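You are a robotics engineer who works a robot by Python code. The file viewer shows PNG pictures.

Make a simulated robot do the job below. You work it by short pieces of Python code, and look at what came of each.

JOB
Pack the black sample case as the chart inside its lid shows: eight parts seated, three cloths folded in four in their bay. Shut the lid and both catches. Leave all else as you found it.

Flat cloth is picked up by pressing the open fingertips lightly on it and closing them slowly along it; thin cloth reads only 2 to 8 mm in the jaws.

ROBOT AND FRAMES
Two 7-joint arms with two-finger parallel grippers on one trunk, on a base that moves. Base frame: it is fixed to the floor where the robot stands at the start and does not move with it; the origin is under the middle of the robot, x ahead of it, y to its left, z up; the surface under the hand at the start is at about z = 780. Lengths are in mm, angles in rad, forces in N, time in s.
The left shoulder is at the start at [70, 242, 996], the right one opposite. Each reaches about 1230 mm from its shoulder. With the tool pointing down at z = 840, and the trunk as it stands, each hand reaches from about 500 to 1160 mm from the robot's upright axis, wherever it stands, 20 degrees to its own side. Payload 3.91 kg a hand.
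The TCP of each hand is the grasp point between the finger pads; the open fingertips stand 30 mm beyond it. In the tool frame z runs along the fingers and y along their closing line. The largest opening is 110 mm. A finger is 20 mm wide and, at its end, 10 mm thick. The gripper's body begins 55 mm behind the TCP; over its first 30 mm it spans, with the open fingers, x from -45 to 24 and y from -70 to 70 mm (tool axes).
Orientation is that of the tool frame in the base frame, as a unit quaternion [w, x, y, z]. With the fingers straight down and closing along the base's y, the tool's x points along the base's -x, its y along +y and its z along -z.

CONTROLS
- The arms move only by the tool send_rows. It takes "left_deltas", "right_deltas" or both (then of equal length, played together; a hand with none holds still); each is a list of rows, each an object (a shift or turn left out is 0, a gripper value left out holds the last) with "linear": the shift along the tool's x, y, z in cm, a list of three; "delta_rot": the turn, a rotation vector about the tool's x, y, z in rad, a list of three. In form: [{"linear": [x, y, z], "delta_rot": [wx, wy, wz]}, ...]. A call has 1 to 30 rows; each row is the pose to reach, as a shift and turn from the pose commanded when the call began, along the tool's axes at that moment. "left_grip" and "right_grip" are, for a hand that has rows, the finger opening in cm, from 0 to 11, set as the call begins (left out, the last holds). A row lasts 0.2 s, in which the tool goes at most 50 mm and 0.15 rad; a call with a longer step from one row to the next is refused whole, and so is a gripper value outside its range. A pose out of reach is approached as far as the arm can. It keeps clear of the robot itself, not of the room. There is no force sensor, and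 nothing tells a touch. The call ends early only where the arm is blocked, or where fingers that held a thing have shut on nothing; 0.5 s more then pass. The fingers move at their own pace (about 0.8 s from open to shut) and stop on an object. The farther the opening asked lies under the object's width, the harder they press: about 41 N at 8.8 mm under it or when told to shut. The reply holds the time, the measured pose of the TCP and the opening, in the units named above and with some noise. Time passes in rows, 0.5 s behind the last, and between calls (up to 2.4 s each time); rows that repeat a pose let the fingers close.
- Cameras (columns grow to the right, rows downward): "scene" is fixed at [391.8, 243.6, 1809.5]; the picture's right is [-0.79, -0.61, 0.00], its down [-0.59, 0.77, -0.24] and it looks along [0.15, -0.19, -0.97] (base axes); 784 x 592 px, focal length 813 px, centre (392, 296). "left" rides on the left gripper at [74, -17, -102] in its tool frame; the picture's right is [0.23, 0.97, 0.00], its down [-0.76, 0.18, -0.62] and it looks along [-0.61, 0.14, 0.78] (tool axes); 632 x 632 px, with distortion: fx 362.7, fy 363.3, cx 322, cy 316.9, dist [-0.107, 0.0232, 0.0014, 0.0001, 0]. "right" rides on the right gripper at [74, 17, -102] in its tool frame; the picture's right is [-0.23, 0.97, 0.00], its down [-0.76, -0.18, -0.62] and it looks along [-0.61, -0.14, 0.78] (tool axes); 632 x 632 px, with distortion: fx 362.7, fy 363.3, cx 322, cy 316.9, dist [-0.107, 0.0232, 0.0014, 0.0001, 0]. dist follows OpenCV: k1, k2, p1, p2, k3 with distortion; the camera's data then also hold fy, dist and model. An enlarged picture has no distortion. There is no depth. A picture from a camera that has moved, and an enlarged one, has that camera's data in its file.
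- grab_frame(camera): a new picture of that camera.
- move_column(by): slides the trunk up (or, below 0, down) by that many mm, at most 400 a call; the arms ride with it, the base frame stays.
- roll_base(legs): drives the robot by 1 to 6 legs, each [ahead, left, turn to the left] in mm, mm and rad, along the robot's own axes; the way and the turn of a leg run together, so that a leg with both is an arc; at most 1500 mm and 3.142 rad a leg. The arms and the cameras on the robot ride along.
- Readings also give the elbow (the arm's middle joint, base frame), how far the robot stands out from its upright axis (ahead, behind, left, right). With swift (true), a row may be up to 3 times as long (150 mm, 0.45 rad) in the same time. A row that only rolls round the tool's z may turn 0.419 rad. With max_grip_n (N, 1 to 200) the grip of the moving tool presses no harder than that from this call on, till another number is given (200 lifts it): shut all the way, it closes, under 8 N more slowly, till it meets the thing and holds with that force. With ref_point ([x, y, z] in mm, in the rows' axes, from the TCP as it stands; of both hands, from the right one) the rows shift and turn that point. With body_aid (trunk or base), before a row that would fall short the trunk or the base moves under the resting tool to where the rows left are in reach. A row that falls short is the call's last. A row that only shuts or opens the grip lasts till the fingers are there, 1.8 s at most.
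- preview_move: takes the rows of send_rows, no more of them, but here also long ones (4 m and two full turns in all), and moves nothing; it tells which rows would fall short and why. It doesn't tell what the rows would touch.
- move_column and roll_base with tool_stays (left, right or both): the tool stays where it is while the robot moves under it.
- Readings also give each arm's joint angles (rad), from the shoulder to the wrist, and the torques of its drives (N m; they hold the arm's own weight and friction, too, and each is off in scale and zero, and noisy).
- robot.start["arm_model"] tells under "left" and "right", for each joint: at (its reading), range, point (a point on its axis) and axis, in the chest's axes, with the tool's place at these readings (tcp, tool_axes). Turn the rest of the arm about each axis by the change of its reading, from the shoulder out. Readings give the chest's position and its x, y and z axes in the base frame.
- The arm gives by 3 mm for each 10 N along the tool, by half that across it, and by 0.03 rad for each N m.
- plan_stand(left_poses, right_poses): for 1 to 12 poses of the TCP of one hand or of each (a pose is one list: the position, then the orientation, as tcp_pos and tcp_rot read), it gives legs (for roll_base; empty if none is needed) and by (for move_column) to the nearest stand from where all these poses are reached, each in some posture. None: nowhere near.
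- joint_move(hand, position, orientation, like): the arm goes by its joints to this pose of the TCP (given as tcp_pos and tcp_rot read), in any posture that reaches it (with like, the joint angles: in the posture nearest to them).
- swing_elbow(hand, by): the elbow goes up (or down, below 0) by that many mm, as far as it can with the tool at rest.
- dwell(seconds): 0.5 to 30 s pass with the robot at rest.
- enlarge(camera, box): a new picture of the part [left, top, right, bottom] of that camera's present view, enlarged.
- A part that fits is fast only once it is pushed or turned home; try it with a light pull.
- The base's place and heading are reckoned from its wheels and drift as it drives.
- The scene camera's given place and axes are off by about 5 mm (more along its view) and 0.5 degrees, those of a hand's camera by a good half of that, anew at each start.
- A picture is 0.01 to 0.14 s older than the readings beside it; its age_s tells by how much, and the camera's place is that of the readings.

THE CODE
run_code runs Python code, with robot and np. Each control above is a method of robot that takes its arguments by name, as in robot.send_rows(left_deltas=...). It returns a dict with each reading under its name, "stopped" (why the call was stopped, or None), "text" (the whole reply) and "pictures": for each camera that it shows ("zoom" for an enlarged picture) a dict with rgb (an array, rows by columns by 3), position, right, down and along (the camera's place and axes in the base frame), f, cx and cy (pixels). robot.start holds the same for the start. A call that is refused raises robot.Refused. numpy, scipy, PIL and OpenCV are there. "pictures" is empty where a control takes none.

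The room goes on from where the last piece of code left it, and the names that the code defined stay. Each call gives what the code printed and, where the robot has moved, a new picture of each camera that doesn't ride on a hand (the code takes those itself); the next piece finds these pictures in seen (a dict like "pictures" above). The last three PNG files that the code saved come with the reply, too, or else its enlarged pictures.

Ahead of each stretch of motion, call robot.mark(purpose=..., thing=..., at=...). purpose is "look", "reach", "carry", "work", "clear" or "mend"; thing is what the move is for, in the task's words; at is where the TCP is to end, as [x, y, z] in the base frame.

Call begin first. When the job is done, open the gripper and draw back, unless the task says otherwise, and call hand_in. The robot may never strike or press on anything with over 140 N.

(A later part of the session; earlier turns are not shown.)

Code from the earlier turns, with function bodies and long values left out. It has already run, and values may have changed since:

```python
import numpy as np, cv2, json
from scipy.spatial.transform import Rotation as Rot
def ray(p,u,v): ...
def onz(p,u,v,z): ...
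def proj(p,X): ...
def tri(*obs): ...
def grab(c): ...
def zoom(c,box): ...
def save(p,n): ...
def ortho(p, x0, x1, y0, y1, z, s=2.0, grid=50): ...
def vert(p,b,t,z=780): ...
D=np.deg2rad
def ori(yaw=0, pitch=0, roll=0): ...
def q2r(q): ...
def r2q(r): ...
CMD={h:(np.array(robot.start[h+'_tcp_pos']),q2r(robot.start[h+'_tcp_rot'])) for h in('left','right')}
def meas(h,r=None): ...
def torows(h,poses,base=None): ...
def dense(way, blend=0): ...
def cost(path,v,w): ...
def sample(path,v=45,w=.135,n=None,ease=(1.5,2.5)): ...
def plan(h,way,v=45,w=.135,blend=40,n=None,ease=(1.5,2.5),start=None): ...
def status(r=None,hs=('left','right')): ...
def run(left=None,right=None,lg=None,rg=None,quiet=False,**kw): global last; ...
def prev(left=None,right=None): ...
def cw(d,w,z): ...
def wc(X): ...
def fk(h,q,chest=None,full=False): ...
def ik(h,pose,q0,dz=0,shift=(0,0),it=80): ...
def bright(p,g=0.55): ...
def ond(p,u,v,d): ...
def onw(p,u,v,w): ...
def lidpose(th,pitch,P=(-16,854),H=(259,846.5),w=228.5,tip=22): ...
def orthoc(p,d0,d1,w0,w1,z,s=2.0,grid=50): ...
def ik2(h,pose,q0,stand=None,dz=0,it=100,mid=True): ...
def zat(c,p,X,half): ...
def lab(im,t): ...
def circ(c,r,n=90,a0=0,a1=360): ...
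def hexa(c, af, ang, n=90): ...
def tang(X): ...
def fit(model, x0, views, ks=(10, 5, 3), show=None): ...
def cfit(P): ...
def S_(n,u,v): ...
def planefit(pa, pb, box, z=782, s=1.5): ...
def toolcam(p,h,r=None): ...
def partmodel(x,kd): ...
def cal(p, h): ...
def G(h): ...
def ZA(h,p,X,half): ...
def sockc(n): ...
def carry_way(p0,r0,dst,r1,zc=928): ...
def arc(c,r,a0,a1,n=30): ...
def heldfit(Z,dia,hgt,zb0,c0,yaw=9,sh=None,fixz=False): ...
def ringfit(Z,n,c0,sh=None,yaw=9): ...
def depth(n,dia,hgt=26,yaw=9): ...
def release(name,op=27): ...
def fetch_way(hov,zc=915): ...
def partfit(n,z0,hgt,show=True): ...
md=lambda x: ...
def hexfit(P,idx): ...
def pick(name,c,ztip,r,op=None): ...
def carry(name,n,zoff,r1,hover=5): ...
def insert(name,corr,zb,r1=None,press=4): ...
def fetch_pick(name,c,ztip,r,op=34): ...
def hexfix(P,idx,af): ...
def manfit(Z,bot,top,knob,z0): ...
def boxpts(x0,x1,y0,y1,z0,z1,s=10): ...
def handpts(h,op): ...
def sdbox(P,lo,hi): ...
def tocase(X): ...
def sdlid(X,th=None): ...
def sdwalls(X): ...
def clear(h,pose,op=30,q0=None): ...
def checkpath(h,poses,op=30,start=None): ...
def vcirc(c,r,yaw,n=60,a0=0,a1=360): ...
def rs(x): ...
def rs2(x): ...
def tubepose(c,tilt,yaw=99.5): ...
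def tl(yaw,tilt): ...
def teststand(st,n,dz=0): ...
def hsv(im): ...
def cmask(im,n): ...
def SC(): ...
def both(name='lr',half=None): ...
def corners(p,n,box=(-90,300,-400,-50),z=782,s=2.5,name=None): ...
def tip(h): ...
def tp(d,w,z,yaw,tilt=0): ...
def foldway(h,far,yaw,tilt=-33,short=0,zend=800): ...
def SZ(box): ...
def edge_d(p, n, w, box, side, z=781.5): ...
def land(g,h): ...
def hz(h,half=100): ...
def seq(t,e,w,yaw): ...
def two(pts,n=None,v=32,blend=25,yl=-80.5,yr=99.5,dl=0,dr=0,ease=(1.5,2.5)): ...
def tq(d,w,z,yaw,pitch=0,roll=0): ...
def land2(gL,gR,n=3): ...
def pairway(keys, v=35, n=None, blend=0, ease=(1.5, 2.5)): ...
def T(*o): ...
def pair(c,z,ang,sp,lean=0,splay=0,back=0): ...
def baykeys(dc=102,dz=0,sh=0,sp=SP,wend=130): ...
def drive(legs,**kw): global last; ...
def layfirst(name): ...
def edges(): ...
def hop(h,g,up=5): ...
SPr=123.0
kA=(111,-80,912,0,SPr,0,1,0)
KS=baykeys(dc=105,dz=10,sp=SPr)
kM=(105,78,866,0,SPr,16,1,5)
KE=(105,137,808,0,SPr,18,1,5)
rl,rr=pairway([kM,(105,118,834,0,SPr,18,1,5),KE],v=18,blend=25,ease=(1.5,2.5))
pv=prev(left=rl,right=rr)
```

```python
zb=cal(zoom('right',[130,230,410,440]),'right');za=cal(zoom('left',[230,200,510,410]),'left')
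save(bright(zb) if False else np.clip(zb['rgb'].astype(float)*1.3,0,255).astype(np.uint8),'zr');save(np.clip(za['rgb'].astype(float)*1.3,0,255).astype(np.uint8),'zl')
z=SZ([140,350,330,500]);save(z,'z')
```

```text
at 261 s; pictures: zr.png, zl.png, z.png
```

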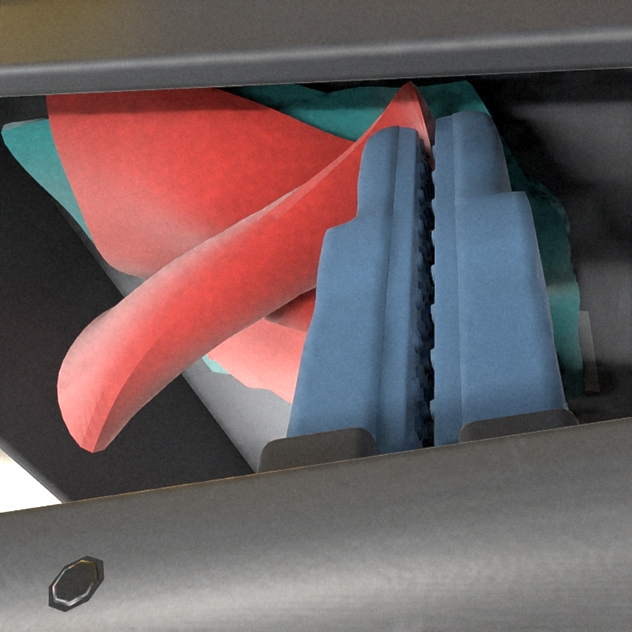

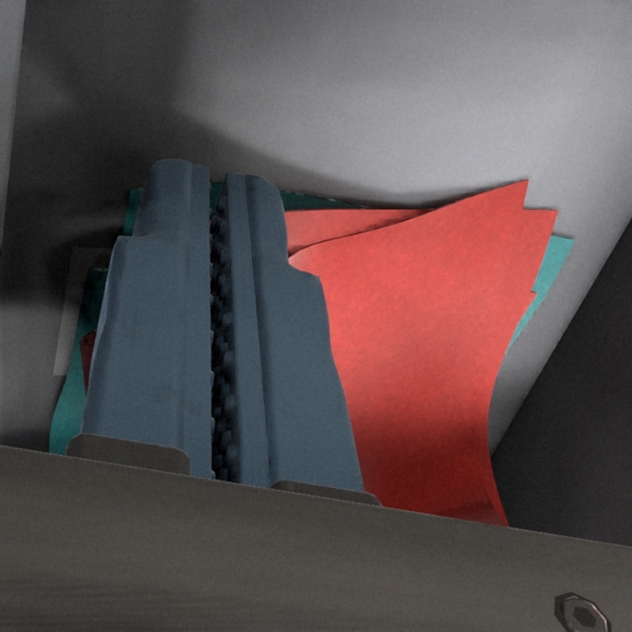

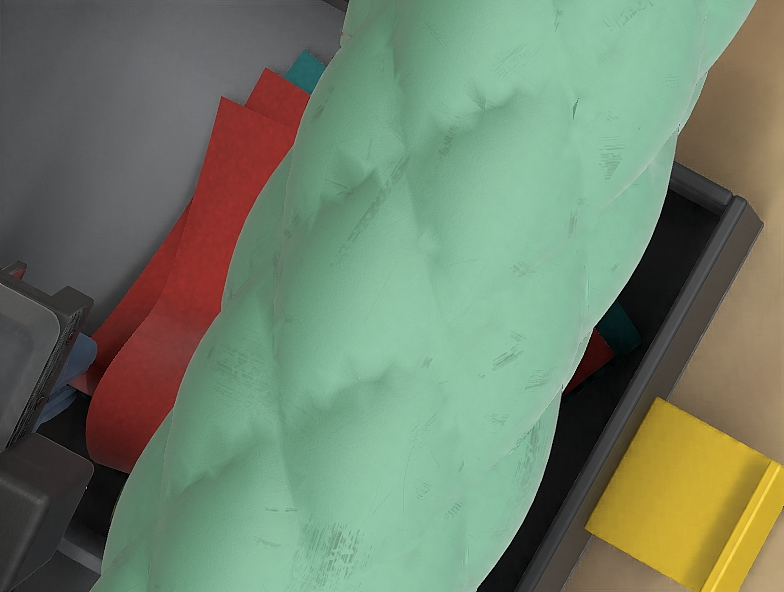

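```python
print(wc(CMD['right'][0]),tip('right'))
o,d=ray(zb,93,452)
for zz in (820,830,840,850,860):
    X=wc(onz(zb,93,452,zz));print(zz,X,np.linalg.norm(X-tip('right')).round())
def rpose(d,w,z,lean,dyaw,back=5,h='right'):
    p=pair((100,100),z,0,120,lean,1,back)[0 if h=='left' else 1];r=Rot.from_euler('z',D(dyaw))*p[1]
    return (cw(d,w,z)-r.apply([0,0,30]),r)
print(rpose(43.5,137,808,18,0)[0]-CMD['right'][0])
wayL=[rpose(166.5,147,813,12,0,h='left'),rpose(166.5,149,858,8,0,h='left'),rpose(175,125,905,3,0,8,h='left')]
rl=plan('left',wayL,v=30,blend=15);checkpath('left',rl,22)
gY=rpose(42,139,807,0,-30,2)
rr=[CMD['right']]*3+plan('right',[gY],v=30,w=.11);checkpath('right',rr,5)
print(len(rl),len(rr))
n=max(len(rl),len(rr));pv=prev(left=rl+[rl[-1]]*(n-len(rl)),right=rr+[rr[-1]]*(n-len(rr)))
```

```text
[ 40.4 146.2 836.4] [ 43.5 137.  808. ]
820 [162.7 -14.8 820. ] 193.0
830 [141.5   6.4 830. ] 165.0
840 [120.4  27.7 840. ] 137.0
850 [ 99.3  48.9 850. ] 112.0
860 [ 78.2  70.1 860. ] 92.0
[0. 0. 0.]
rows 6 min lid/arm/wall [13. 76.  3.] at [0 0 0] ik 0.001 q end [ 1.79  0.99 -1.59  1.89  1.67 -1.57 -2.23]
rows 11 min lid/arm/wall [154. 194.  13.] at [10  7  0] ik 0.001 q end [ 1.73 -0.04 -1.66  1.61  1.68 -1.5   2.16]
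6 11
every row is in reach
at 261 s; pictures: scene
```

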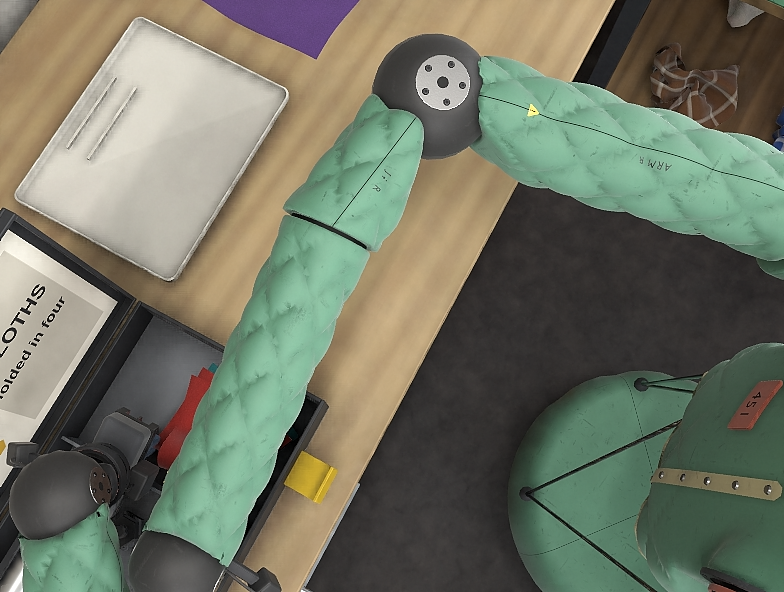

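```python
wayL=[rpose(166.5,143,815,10,0,h='left'),rpose(166.5,145,858,7,0,h='left'),rpose(175,125,905,3,0,8,h='left')]
rl=plan('left',wayL,v=30,blend=15);o=checkpath('left',rl,20)
if o[:,2].min()>=5:
    robot.mark(purpose='clear',thing='red cloth',at=rl[-1][0].tolist())
    run(left=[CMD['left']],lg=20,quiet=True)
    robot.mark(purpose='work',thing='red cloth',at=gY[0].tolist())
    run(left=rl,right=rr)
    a,b=both('lr',240)
```

```text
rows 7 min lid/arm/wall [13. 76.  6.] at [0 0 0] ik 0.001 q end [ 1.8   0.99 -1.6   1.89  1.67 -1.57 -2.23]
left [670.  362.7 934.3] err [-0.1  1.2 -0.4] rerr 0.004 grip 19.8 q [ 2.22  0.93 -2.13  1.91  1.85 -1.32 -2.27] elb [231.0, 652.0, 1184.0]
right [539.5 353.9 836.5] err [ 0.5  1.  -0.5] rerr 0.005 grip 1.8 q [ 1.73 -0.04 -1.65  1.63  1.67 -1.51  2.17] elb [604.0, -140.0, 1072.9]
at 267 s; pictures: scene, lr.png
```

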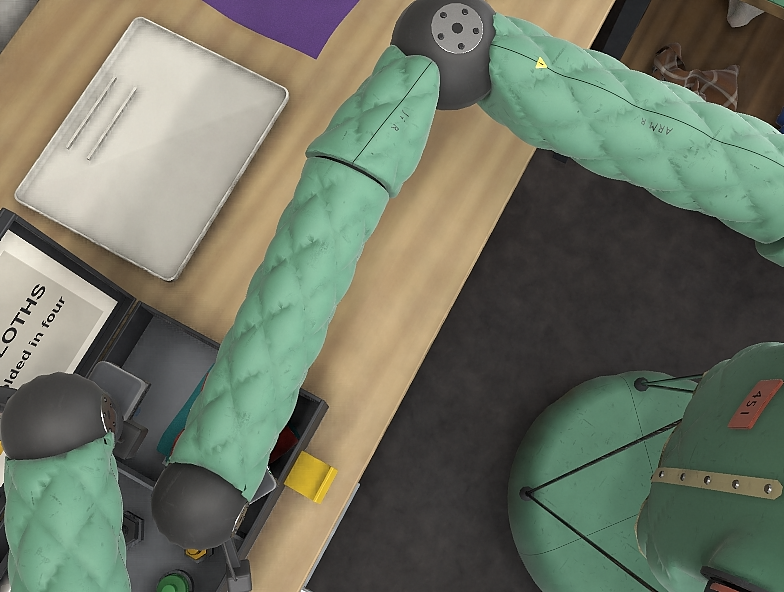

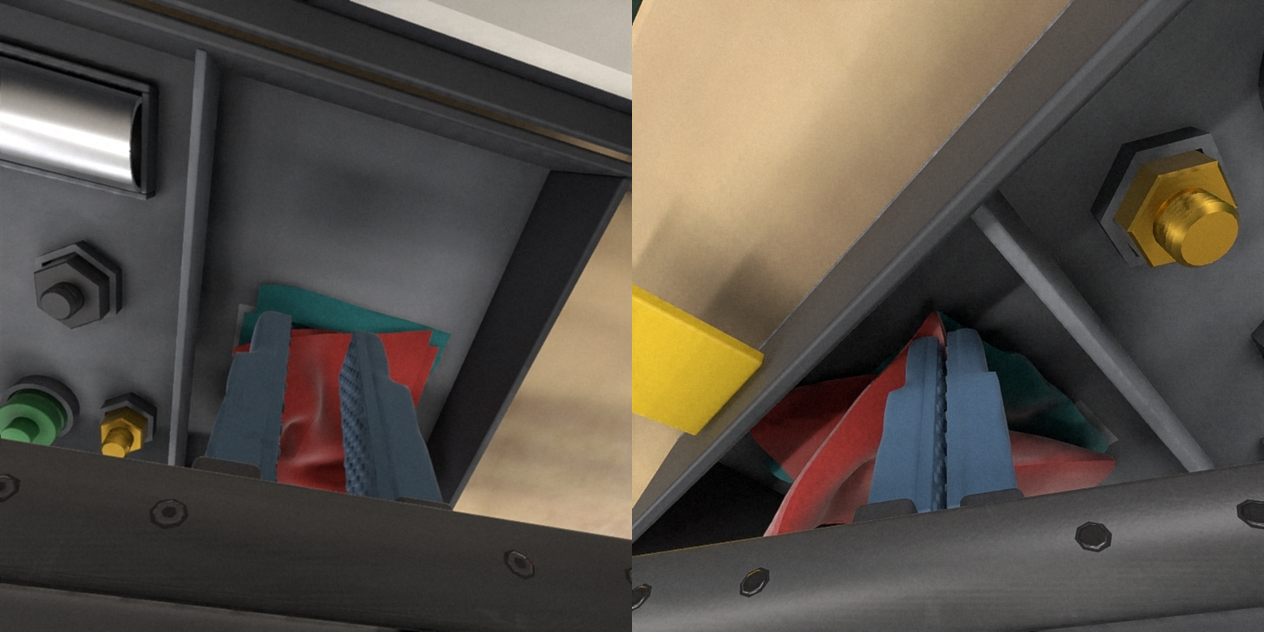

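```python
a,b=G('left'),G('right')
za=cal(zoom('left',[200,220,480,440]),'left');zb=cal(zoom('right',[150,220,470,460]),'right')
br=lambda im,k=1.5: np.clip(im.astype(float)*k,0,255).astype(np.uint8)
save(np.hstack([br(za['rgb']),br(zb['rgb'])]),'lr')
save(np.hstack([br(orthoc(za,0,200,0,190,797,3,25)),br(orthoc(zb,0,200,0,190,800,3,25))]),'o')
```

```text
at 267 s; pictures: lr.png, o.png
```

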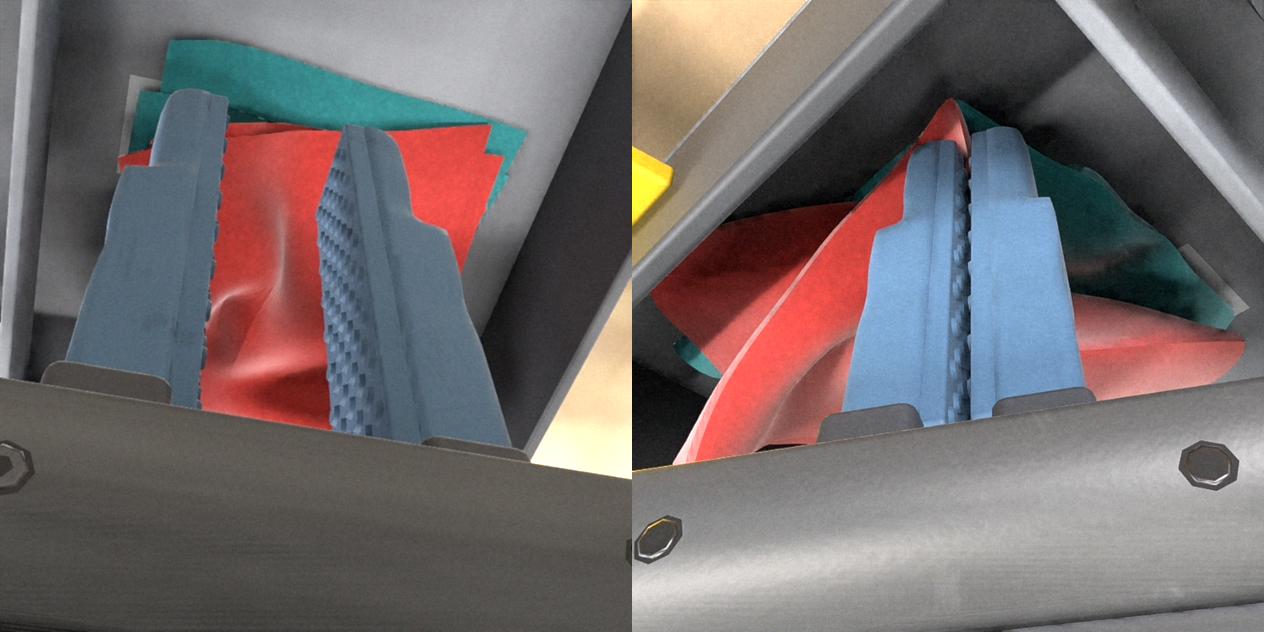

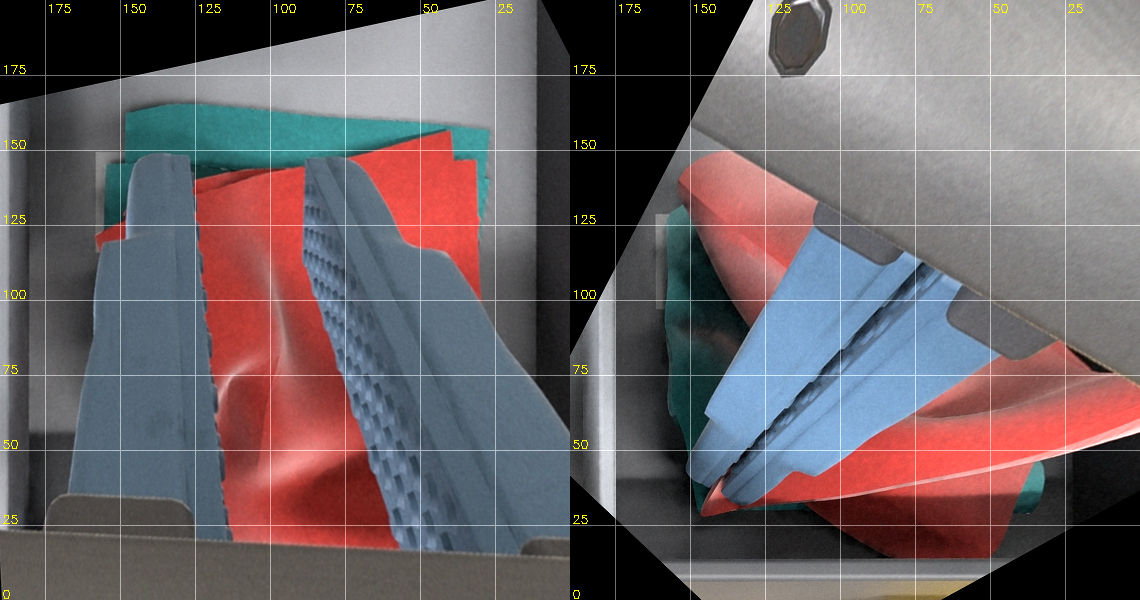

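```python
gR3=rpose(42,139,809,16,0,12)
pL0=rpose(140,55,835,-8,0,-32,h='left');pL1=rpose(95,52,822,-8,0,-36,h='left');pL2=rpose(52,50,818,-8,0,-40,h='left')
rr=plan('right',[gR3],v=30);checkpath('right',rr,5)
rl=plan('left',[rpose(165,75,880,-3,0,-12,h='left'),pL0,pL1,pL2],v=30,blend=25);o=checkpath('left',rl,20);print(o.T[:3])
n=max(len(rl),len(rr));pv=prev(left=rl+[rl[-1]]*(n-len(rl)),right=rr+[rr[-1]]*(n-len(rr)))
```

```text
rows 7 min lid/arm/wall [157. 196.  13.] at [0 0 5] ik 0.001 q end [ 1.81 -0.16 -1.75  1.57  1.61 -1.66  1.65]
rows 10 min lid/arm/wall [ -8. -23.   9.] at [4 5 6] ik 0.001 q end [ 2.02  0.68 -2.2   1.81  2.36 -1.72 -2.19]
[[ 24.  11.  -3.  -6.  -8.  -8.  -7.  11.  27.  32.]
 [ 86.  63.  37.  13.  -9. -23. -10.   9.  21.  25.]
 [ 76.  81.  67.  49.  33.  19.   9.  12.  11.  11.]]
every row is in reach
at 267 s; pictures: scene
```

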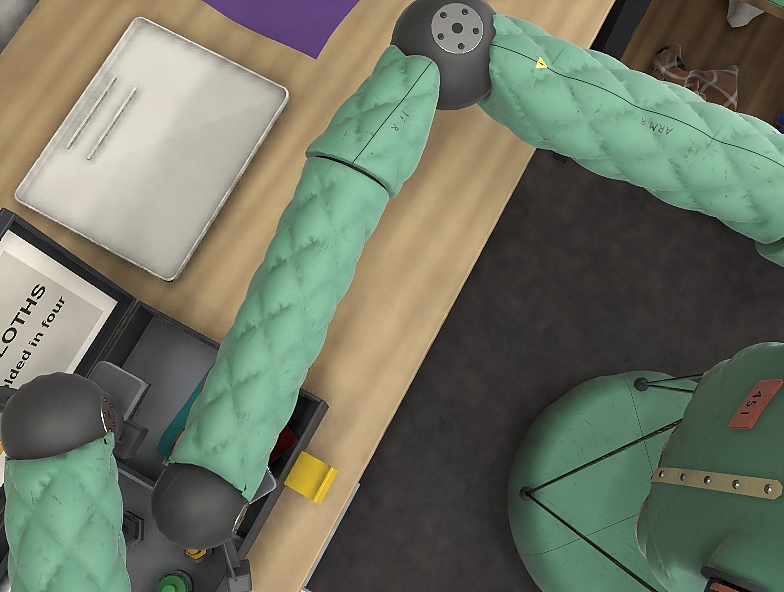

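```python
from scipy.spatial import cKDTree
def hh(pl,pr,ol=20,orr=5):
    A=pl[1].apply(np.vstack(handpts('left',ol)))+pl[0];B=pr[1].apply(np.vstack(handpts('right',orr)))+pr[0]
    return round(cKDTree(A).query(B)[0].min())
pL0=rpose(145,55,832,-6,0,-8,h='left');pL1=rpose(100,52,822,-6,0,-20,h='left');pL2=rpose(55,50,818,-6,0,-34,h='left')
rl=plan('left',[rpose(165,75,875,-3,0,2,h='left'),pL0,pL1,pL2],v=30,blend=25);o=checkpath('left',rl,20);print(o.T[:3]);print([hh(p,gR3) for p in rl],hh(CMD['left'],CMD['right']))
n=max(len(rl),len(rr));pv=prev(left=rl+[rl[-1]]*(n-len(rl)),right=rr+[rr[-1]]*(n-len(rr)))
```

```text
rows 9 min lid/arm/wall [15. 42. 12.] at [3 8 7] ik 0.001 q end [ 2.04  0.71 -2.18  1.85  2.29 -1.65 -2.19]
[[27. 23. 19. 15. 16. 24. 31. 37. 39.]
 [92. 84. 73. 59. 51. 48. 45. 43. 42.]
 [75. 78. 51. 28. 17. 14. 13. 12. 12.]]
[66, 63, 59, 51, 37, 23, 11, 4, 3] 29
every row is in reach
at 267 s; pictures: scene
```

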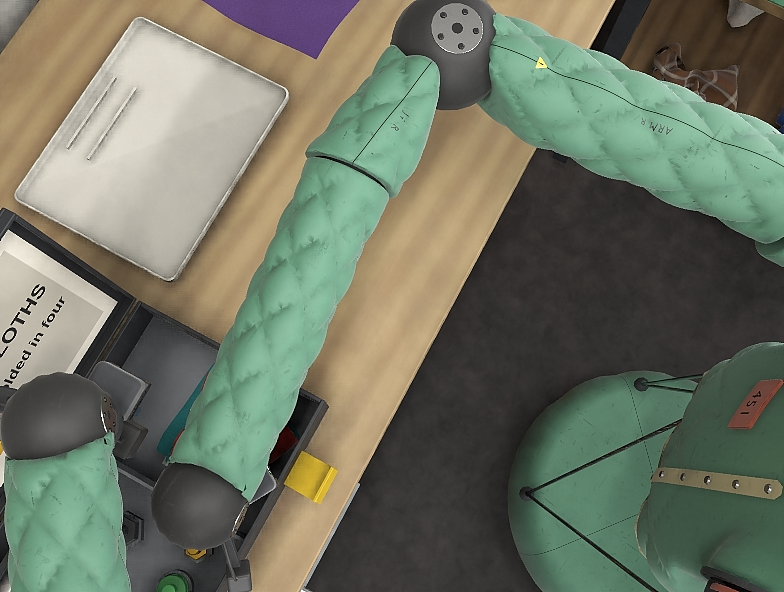

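```python
gR3=rpose(42,140,809,14,0,18)
rr=plan('right',[gR3],v=30);checkpath('right',rr,5)
pL0=rpose(145,55,836,-6,0,-8,h='left')
rl=plan('left',[rpose(165,75,875,-3,0,2,h='left'),pL0],v=30,blend=25,n=len(rr));checkpath('left',rl,20)
print([hh(p,q) for p,q in zip(rl,rr)])
pv=prev(left=rl,right=rr)
if 'every row' in pv['text']:
    robot.mark(purpose='mend',thing='red cloth',at=pL0[0].tolist())
    run(left=rl,right=rr)
    a,b=both('lr',240)
```

```text
rows 7 min lid/arm/wall [157. 198.   8.] at [0 0 6] ik 0.001 q end [ 1.84 -0.15 -1.77  1.63  1.53 -1.62  1.7 ]
rows 7 min lid/arm/wall [13. 53. 19.] at [5 6 6] ik 0.001 q end [ 2.11  0.72 -2.16  1.84  1.97 -1.45 -2.19]
[28, 38, 54, 64, 65, 60, 59]
every row is in reach
left [661.  285.9 865.7] err [-0.1  1.6  0.2] rerr 0.003 grip 19.8 q [ 2.13  0.72 -2.17  1.86  1.98 -1.45 -2.18] elb [325.0, 586.0, 1196.0]
right [530.4 359.8 836.4] err [ 0.8  1.3 -0.1] rerr 0.003 grip 1.8 q [ 1.85 -0.15 -1.76  1.64  1.53 -1.62  1.72] elb [573.0, -87.0, 1128.0]
at 269 s; pictures: scene, lr.png
```

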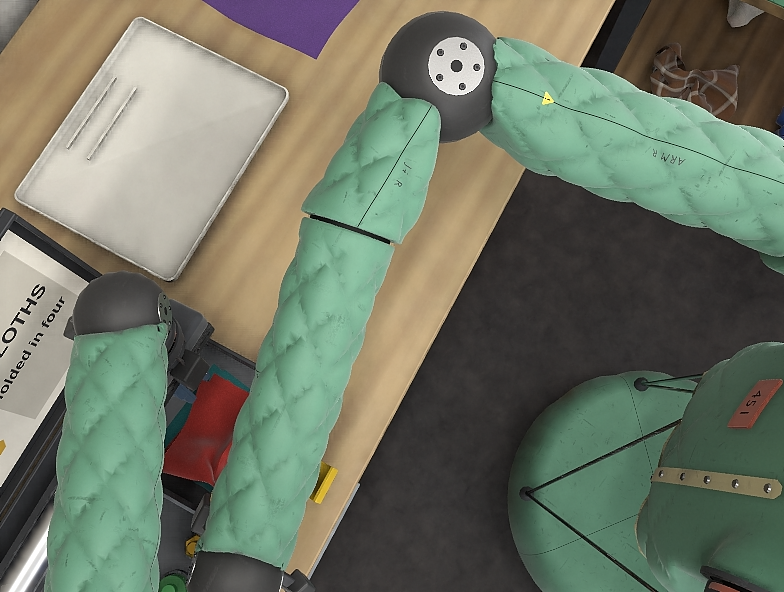

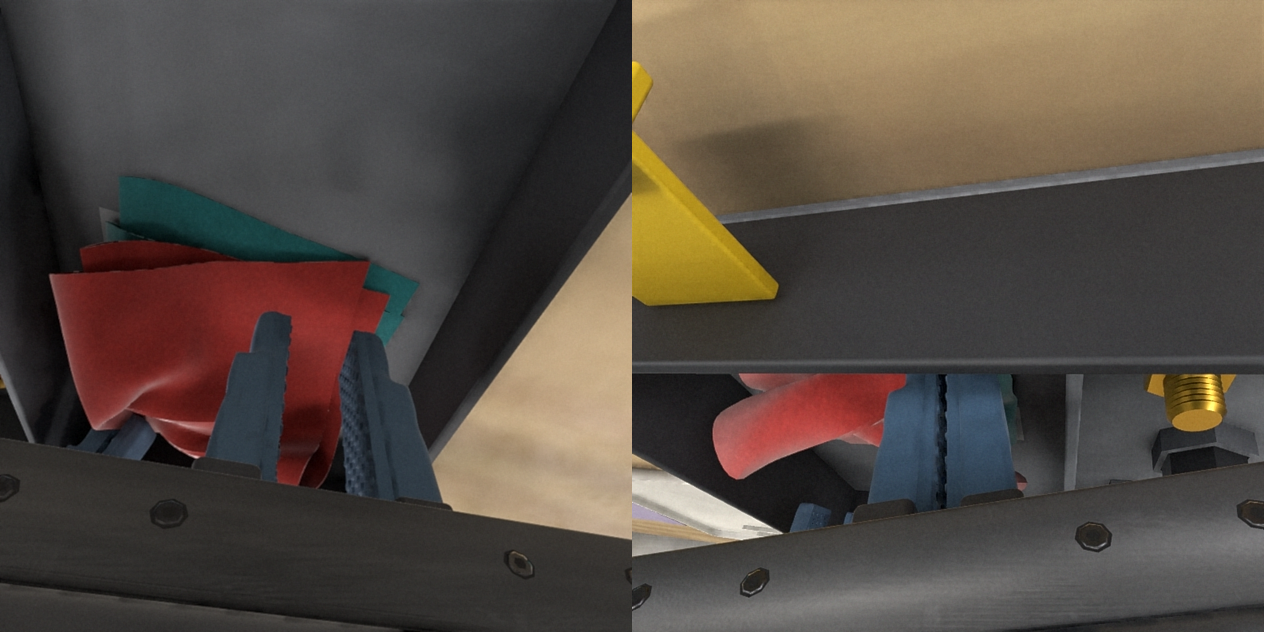

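```python
za=cal(zoom('left',[110,250,390,450]),'left');zb=cal(zoom('right',[130,270,390,460]),'right')
save(np.hstack([br(za['rgb'],1.7),br(zb['rgb'],1.3)]),'lr')
z=SZ([150,360,290,500]);save(br(orthoc(z,40,190,0,190,800,4,25)),'o')
print(za['rgb'].shape,zb['rgb'].shape)
```

```text
(632, 632, 3) (632, 632, 3)
at 269 s; pictures: lr.png, o.png
```

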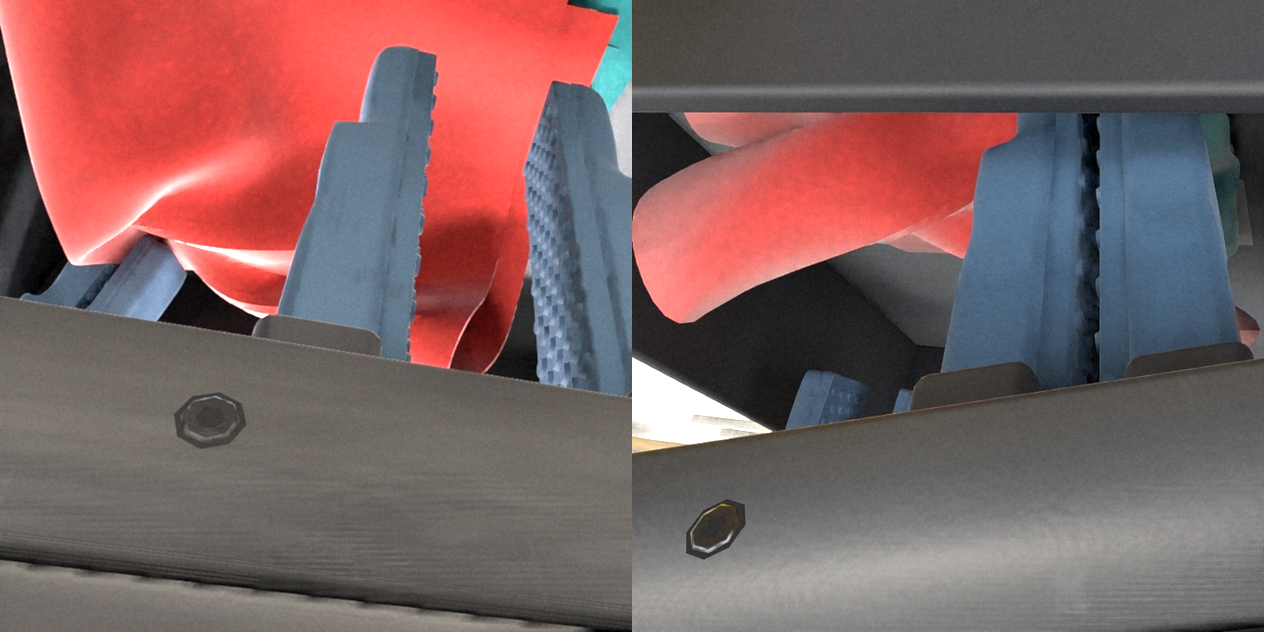

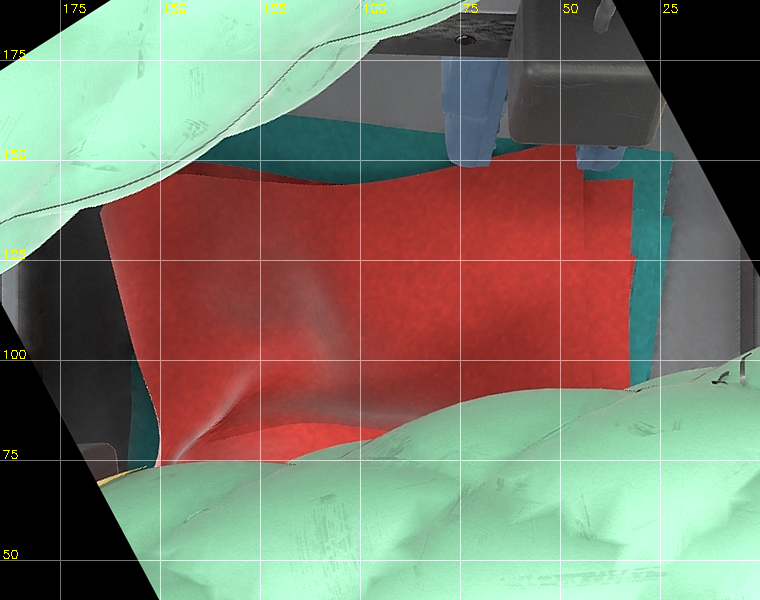

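```python
for u,v in ((55,322),(2,230)):
  o,d=ray(zb,u,v)
  for t in (150,160,170,180,190,200):
    X=wc(o+d*t);print((u,v),t,X,np.linalg.norm(X-tip('right')).round(), proj(za,o+d*t).round())
```

```text
(55, 322) 150 [ 35.9  82.6 861.4] 78.0 [285. 463.]
(55, 322) 160 [ 43.1  76.1 858.9] 81.0 [314. 448.]
(55, 322) 170 [ 50.2  69.5 856.4] 85.0 [344. 432.]
(55, 322) 180 [ 57.3  63.  853.9] 90.0 [375. 416.]
(55, 322) 190 [ 64.4  56.4 851.3] 96.0 [406. 399.]
(55, 322) 200 [ 71.5  49.8 848.8] 103.0 [439. 382.]
(2, 230) 150 [ 25.   76.  851.2] 79.0 [318. 453.]
(2, 230) 160 [ 31.3  69.  848. ] 82.0 [347. 439.]
(2, 230) 170 [ 37.7  62.  844.8] 86.0 [377. 424.]
(2, 230) 180 [ 44.1  55.  841.6] 91.0 [407. 408.]
(2, 230) 190 [ 50.5  48.  838.4] 97.0 [438. 393.]
(2, 230) 200 [ 56.9  41.  835.2] 103.0 [469. 377.]
at 269 s; pictures: none, as the robot has not moved
```

```python
way=[rpose(100,52,830,-6,0,-20,h='left'),rpose(62,50,826,-6,0,-33,h='left'),rpose(46,50,812,-6,0,-39,h='left')]
rl=plan('left',way,v=22,blend=15);o=checkpath('left',rl,20);hd=[hh(p,gR3) for p in rl];print(o.T[:3],hd)
pv=prev(left=rl)
if 'every row' in pv['text'] and min(hd)>=8 and o[:,:3].min()>=8:
    robot.mark(purpose='mend',thing='red cloth',at=rl[-1][0].tolist())
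    run(left=rl)
    a,b=both('lr',240)
```

```text
rows 7 min lid/arm/wall [14. 33. 10.] at [0 6 6] ik 0.001 q end [ 2.02  0.71 -2.19  1.83  2.34 -1.69 -2.2 ]
[[14. 19. 25. 30. 35. 38. 39.]
 [52. 51. 49. 44. 38. 35. 33.]
 [18. 16. 15. 13. 12. 11. 10.]] [55, 44, 33, 24, 15, 12, 10]
every row is in reach
left [578.  267.4 834.7] err [-0.5  1.3 -0.2] rerr 0.003 grip 19.8 q [ 2.03  0.71 -2.19  1.85  2.35 -1.68 -2.18] elb [346.0, 585.0, 1161.0]
at 271 s; pictures: scene, lr.png
```

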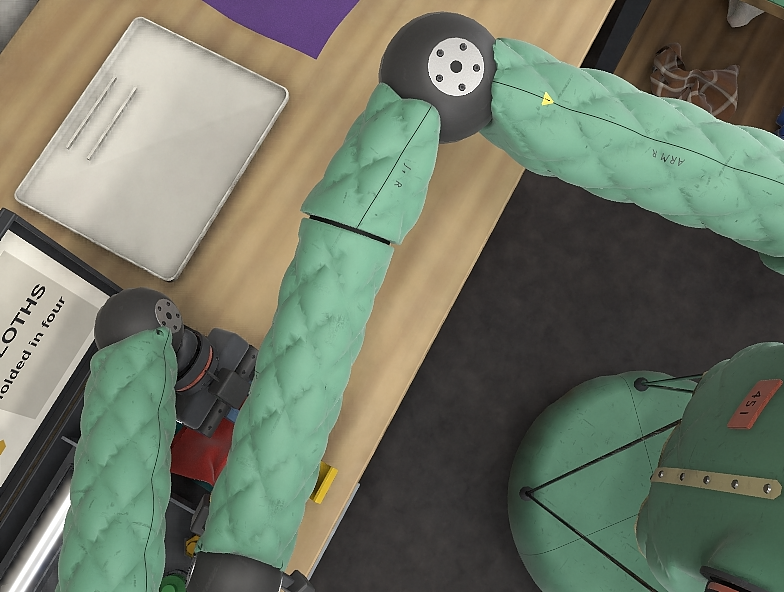

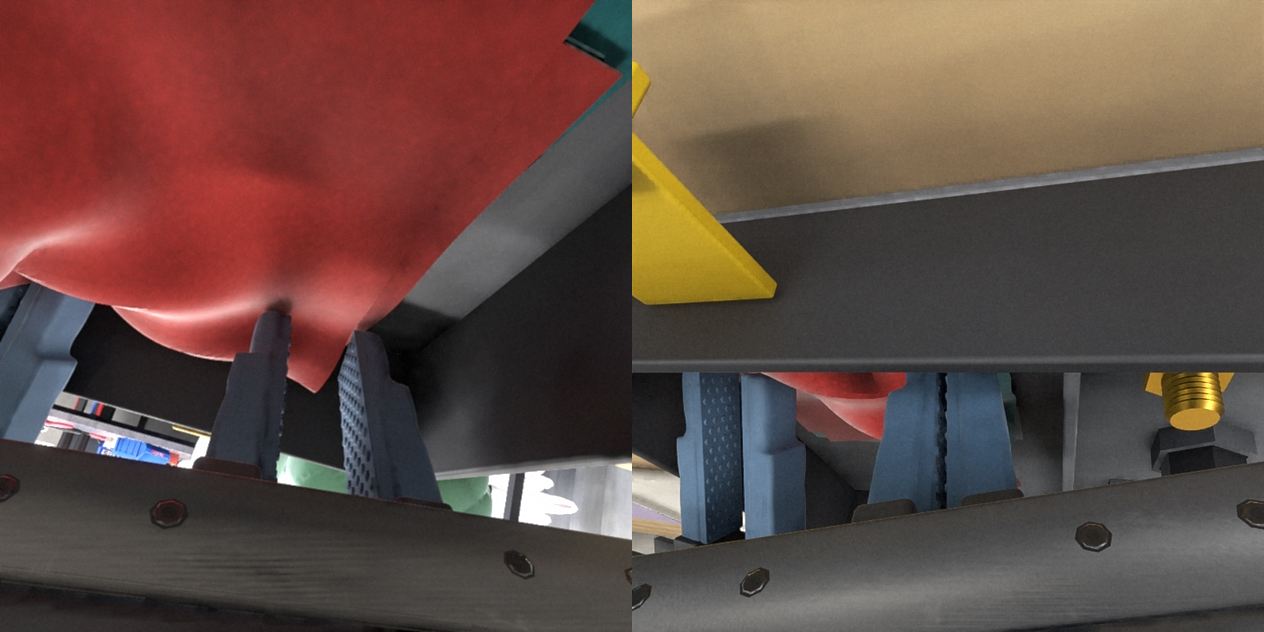

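```python
wayR=[rpose(43,143,817,8,0,16),rpose(43,143,858,6,0,14),rpose(20,120,905,2,0,10)]
rr=plan('right',wayR,v=30,blend=15);o=checkpath('right',rr,20);print(o.T[2]);print(clear('right',CMD['right'],20))
wayL=[rpose(55,50,830,-6,0,-37,h='left'),rpose(110,55,870,-4,0,-15,h='left'),rpose(150,60,905,0,0,0,h='left')]
rl=[CMD['left']]*3+plan('left',wayL,v=35,blend=20);o2=checkpath('left',rl,20)
rr=rr+[rr[-1]]*(len(rl)-len(rr));print([hh(p,q,20,20) for p,q in zip(rl,rr)])
pv=prev(left=rl,right=rr)
```

```text
rows 6 min lid/arm/wall [207. 240.   7.] at [0 1 0] ik 0.001 q end [ 1.86 -0.01 -1.59  1.71  1.67 -1.57  1.71]
[ 7. 14. 26. 37. 51. 55.]
{'lid': 207, 'arm': 246, 'wall': 6, 'e': np.float64(0.0), 'q': [1.84, -0.15, -1.77, 1.63, 1.53, -1.62, 1.7]}
rows 11 min lid/arm/wall [32. 33. 10.] at [5 0 0] ik 0.0 q end [ 2.19  0.8  -2.11  1.88  1.96 -1.4  -2.2 ]
[8, 17, 27, 35, 49, 50, 48, 50, 54, 58, 59]
every row is in reach
at 271 s; pictures: scene
```

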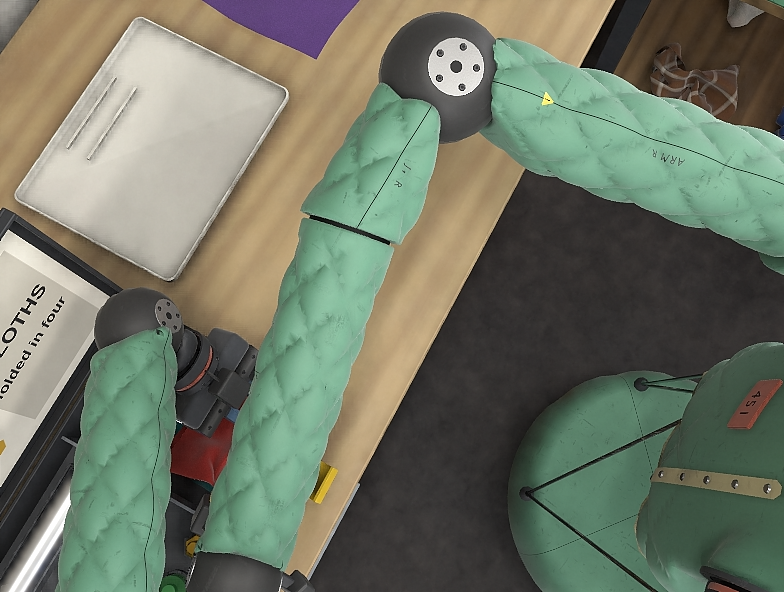

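```python
robot.mark(purpose='clear',thing='red cloth',at=rr[-1][0].tolist())
run(right=[CMD['right']],rg=20,quiet=True)
run(left=rl,right=rr)
a,b=both('lr',240)
za=hz('left',170);zb=hz('right',170)
save(np.hstack([br(orthoc(za,0,200,0,190,800,3,25)),br(orthoc(zb,0,200,0,190,800,3,25))]),'o')
```

```text
left [660.4 293.4 935.1] err [-0.2  1.   0.1] rerr 0.005 grip 19.8 q [ 2.2   0.81 -2.1   1.9   1.96 -1.4  -2.19] elb [280.0, 613.0, 1207.0]
right [516.1 331.3 933.8] err [-0.   1.2 -0.6] rerr 0.005 grip 19.8 q [ 1.86 -0.01 -1.58  1.73  1.66 -1.58  1.73] elb [591.0, -158.0, 1145.0]
at 274 s; pictures: scene, lr.png, o.png
```

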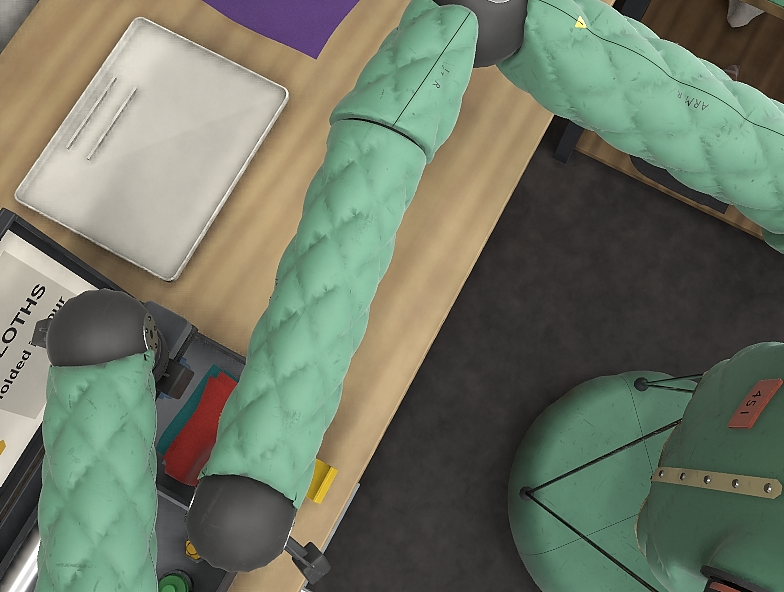

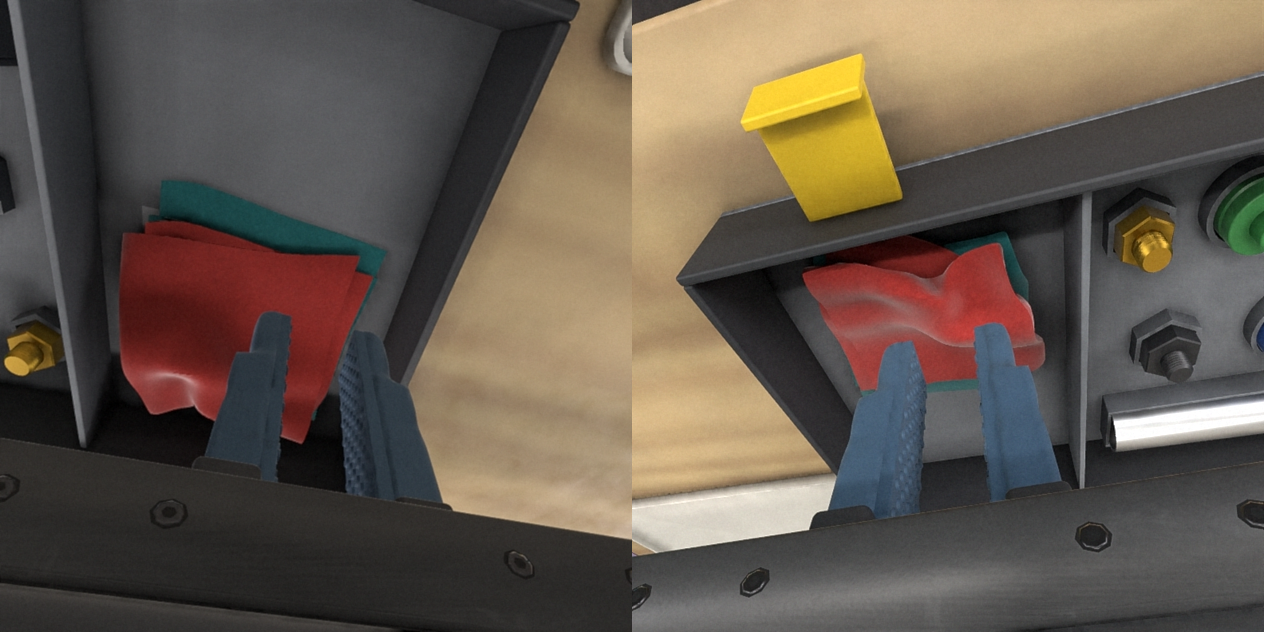

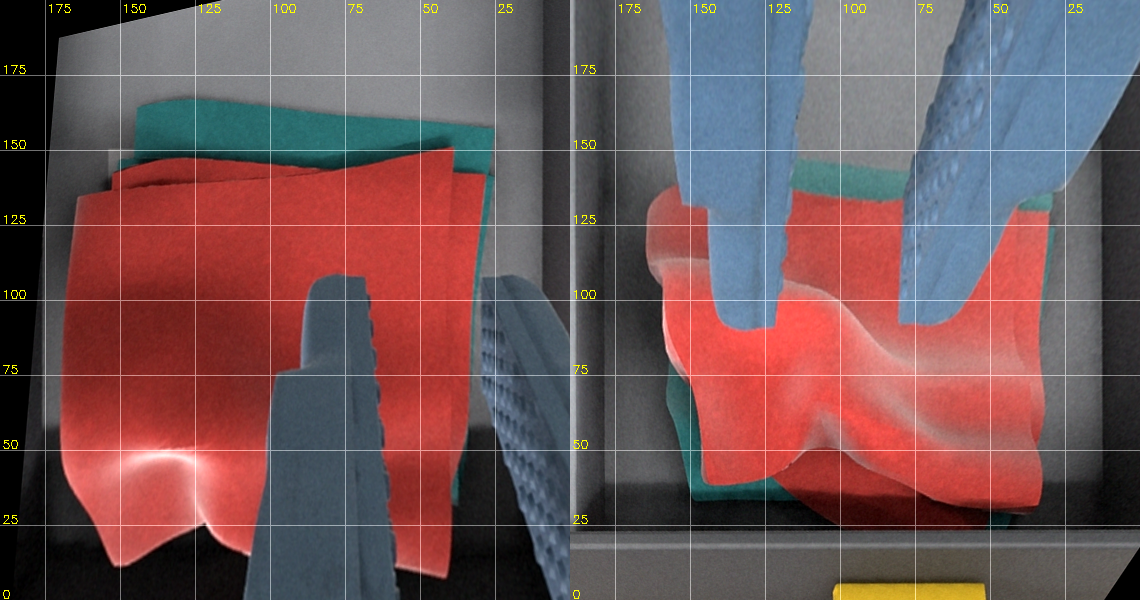

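```python
pR=tq(384,-664,835,99.5,0)
rr=plan('right',[tq(40,-150,915,35,3),tq(300,-560,880,88,0),pR],v=48,blend=80);print(len(rr))
sL0=tq(122,98,791.5,-170.5,0);sL1=tq(146,98,791.5,-170.5,-2)
rl=plan('left',[tq(124,96,850,-170.5,0),(sL0[0]+[0,0,12],sL0[1])],v=32,blend=20,ease=(1.5,1.5))+[(sL0[0]+[0,0,6],sL0[1]),(sL0[0]+[0,0,2],sL0[1]),sL0]
rl2=plan('left',[sL1],n=5,ease=(1.5,1.5),start=sL0)
print(len(rl));o=checkpath('left',rl+rl2,66);print(o.T[2]);checkpath('right',rr,48)
print([hh(p,q,66,48) for p,q in zip(rl,rr)])
L=rl+rl2;n=max(len(L),len(rr));pv=prev(left=L+[L[-1]]*(n-len(L)),right=rr+[rr[-1]]*(n-len(rr)))
```

```text
21
9
rows 14 min lid/arm/wall [28. 87. 33.] at [13 13  4] ik 0.001 q end [ 2.1   0.87 -2.2   1.95  1.78 -1.24 -2.19]
[53. 42. 41. 40. 33. 33. 33. 33. 33. 33. 33. 33. 33. 33.]
rows 21 min lid/arm/wall [215. 237.  56.] at [2 3 0] ik 0.001 q end [ 1.65  0.79 -1.57  1.09  1.59 -1.64 -1.28]
[52, 34, 24, 31, 58, 93, 130, 168, 206]
every row is in reach
at 274 s; pictures: scene
```

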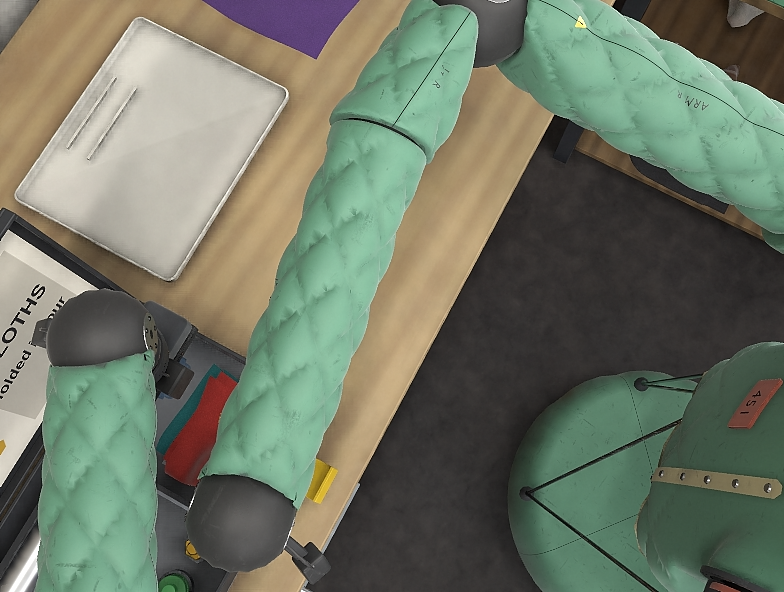

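```python
rl3=plan('left',[(sL1[0]+[0,0,40],sL1[1]),tq(150,75,895,-170.5,0)],v=32,blend=20,start=sL1)
L=rl+rl2+rl3;print(len(L),len(rr))
robot.mark(purpose='work',thing='red cloth',at=sL1[0].tolist())
run(left=L,right=rr,lg=66,rg=48,max_grip_n=200)
a,b=both('lr')
s=SC();c=proj(s,cw(95,90,800));z=SZ([int(c[0]-110),int(c[1]-90),int(c[0]+110),int(c[1]+90)])
za=hz('left',170)
save(np.hstack([br(orthoc(za,0,210,0,190,800,3,25)),br(orthoc(z,0,210,0,190,800,3,25))]),'o')
```

```text
20 21
left [657.7 308.3 924.8] err [ 0.1  1.2 -0.2] rerr 0.003 grip 65.8 q [ 2.15  0.86 -2.06  1.92  1.9  -1.42 -2.2 ] elb [269.0, 631.0, 1181.0]
right [1010.8 -381.3  866.4] err [0.5 1.9 1.4] rerr 0.005 grip 47.8 q [ 1.66  0.8  -1.56  1.12  1.59 -1.64 -1.26] elb [540.0, -578.0, 1022.0]
at 280 s; pictures: scene, lr.png, o.png
```

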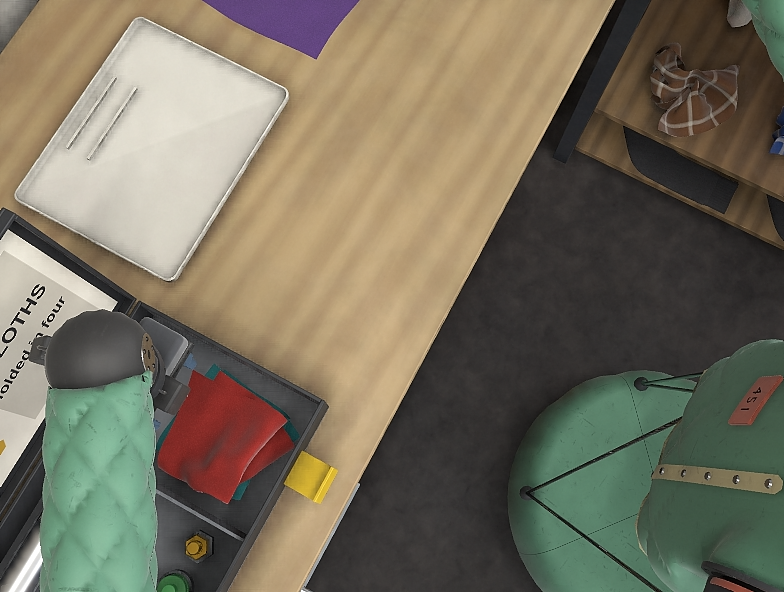

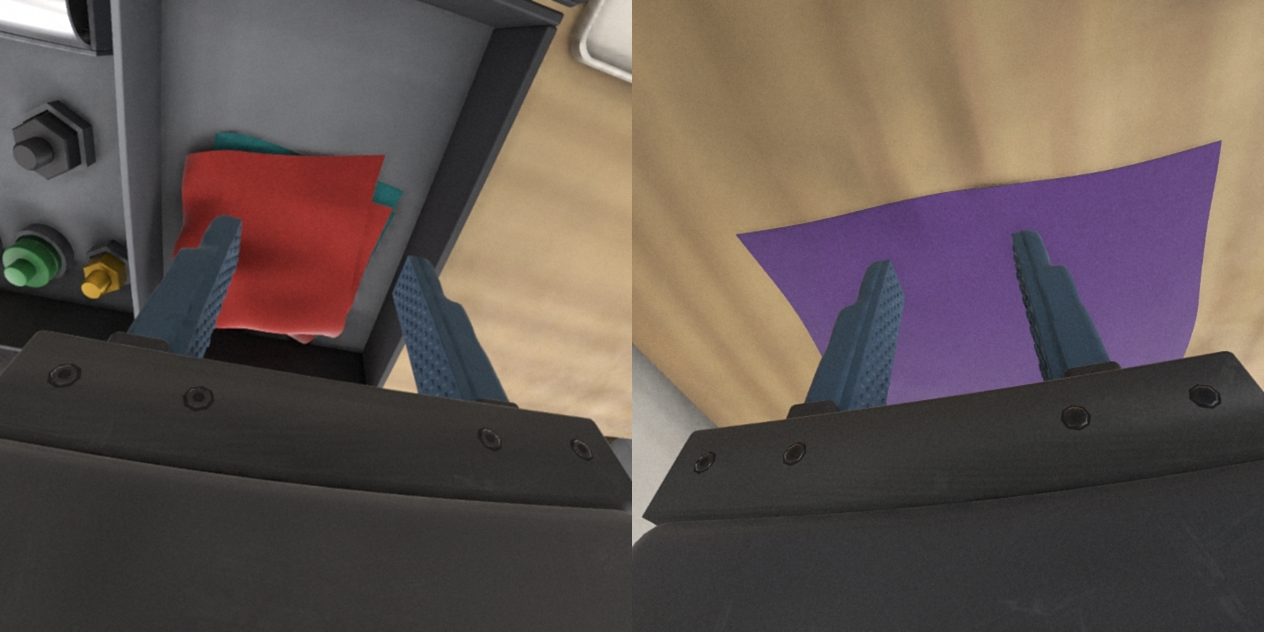

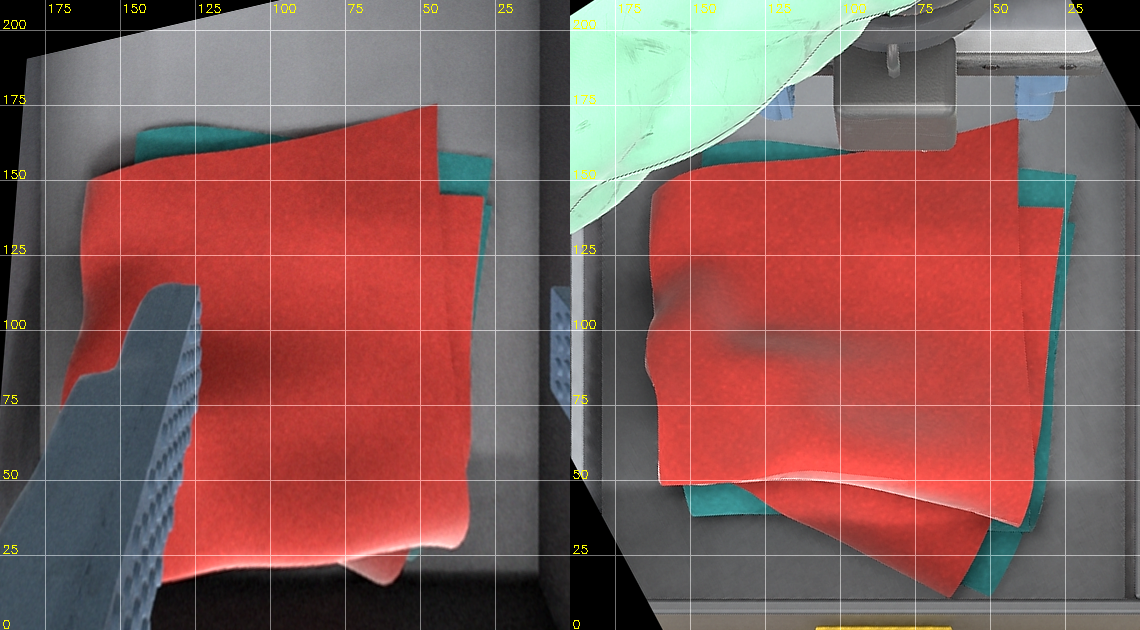

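```python
sL0=tq(141,64,791.8,-170.5,0);sL1=tq(122,62,791.8,-170.5,0)
rl=plan('left',[(sL0[0]+[0,0,12],sL0[1])],v=34,ease=(1.5,1.5))+[(sL0[0]+[0,0,6],sL0[1]),(sL0[0]+[0,0,2],sL0[1]),sL0]
rl2=plan('left',[sL1],n=4,ease=(1.5,1.5),start=sL0)
rl3=plan('left',[(sL1[0]+[0,0,50],sL1[1]),tq(145,60,895,-165,0)],v=36,blend=20,start=sL1)
L=rl+rl2+rl3;o=checkpath('left',L,14);print(len(L))
robot.mark(purpose='mend',thing='red cloth',at=sL1[0].tolist())
run(left=L,lg=14,max_grip_n=200)
s=SC();z=SZ([int(c[0]-110),int(c[1]-90),int(c[0]+110),int(c[1]+90)])
za=hz('left',170)
save(np.hstack([br(orthoc(za,0,210,0,190,800,3,25)),br(orthoc(z,0,210,0,190,800,3,25))]),'o')
```

```text
rows 17 min lid/arm/wall [29. 84. 30.] at [6 7 7] ik 0.001 q end [ 2.13  0.84 -2.05  1.91  1.91 -1.41 -2.08]
17
left [655.9 292.8 924.6] err [ 0.8  1.3 -0.4] rerr 0.004 grip 14.2 q [ 2.15  0.84 -2.06  1.93  1.91 -1.41 -2.08] elb [277.0, 625.0, 1187.0]
at 283 s; pictures: scene, o.png
```

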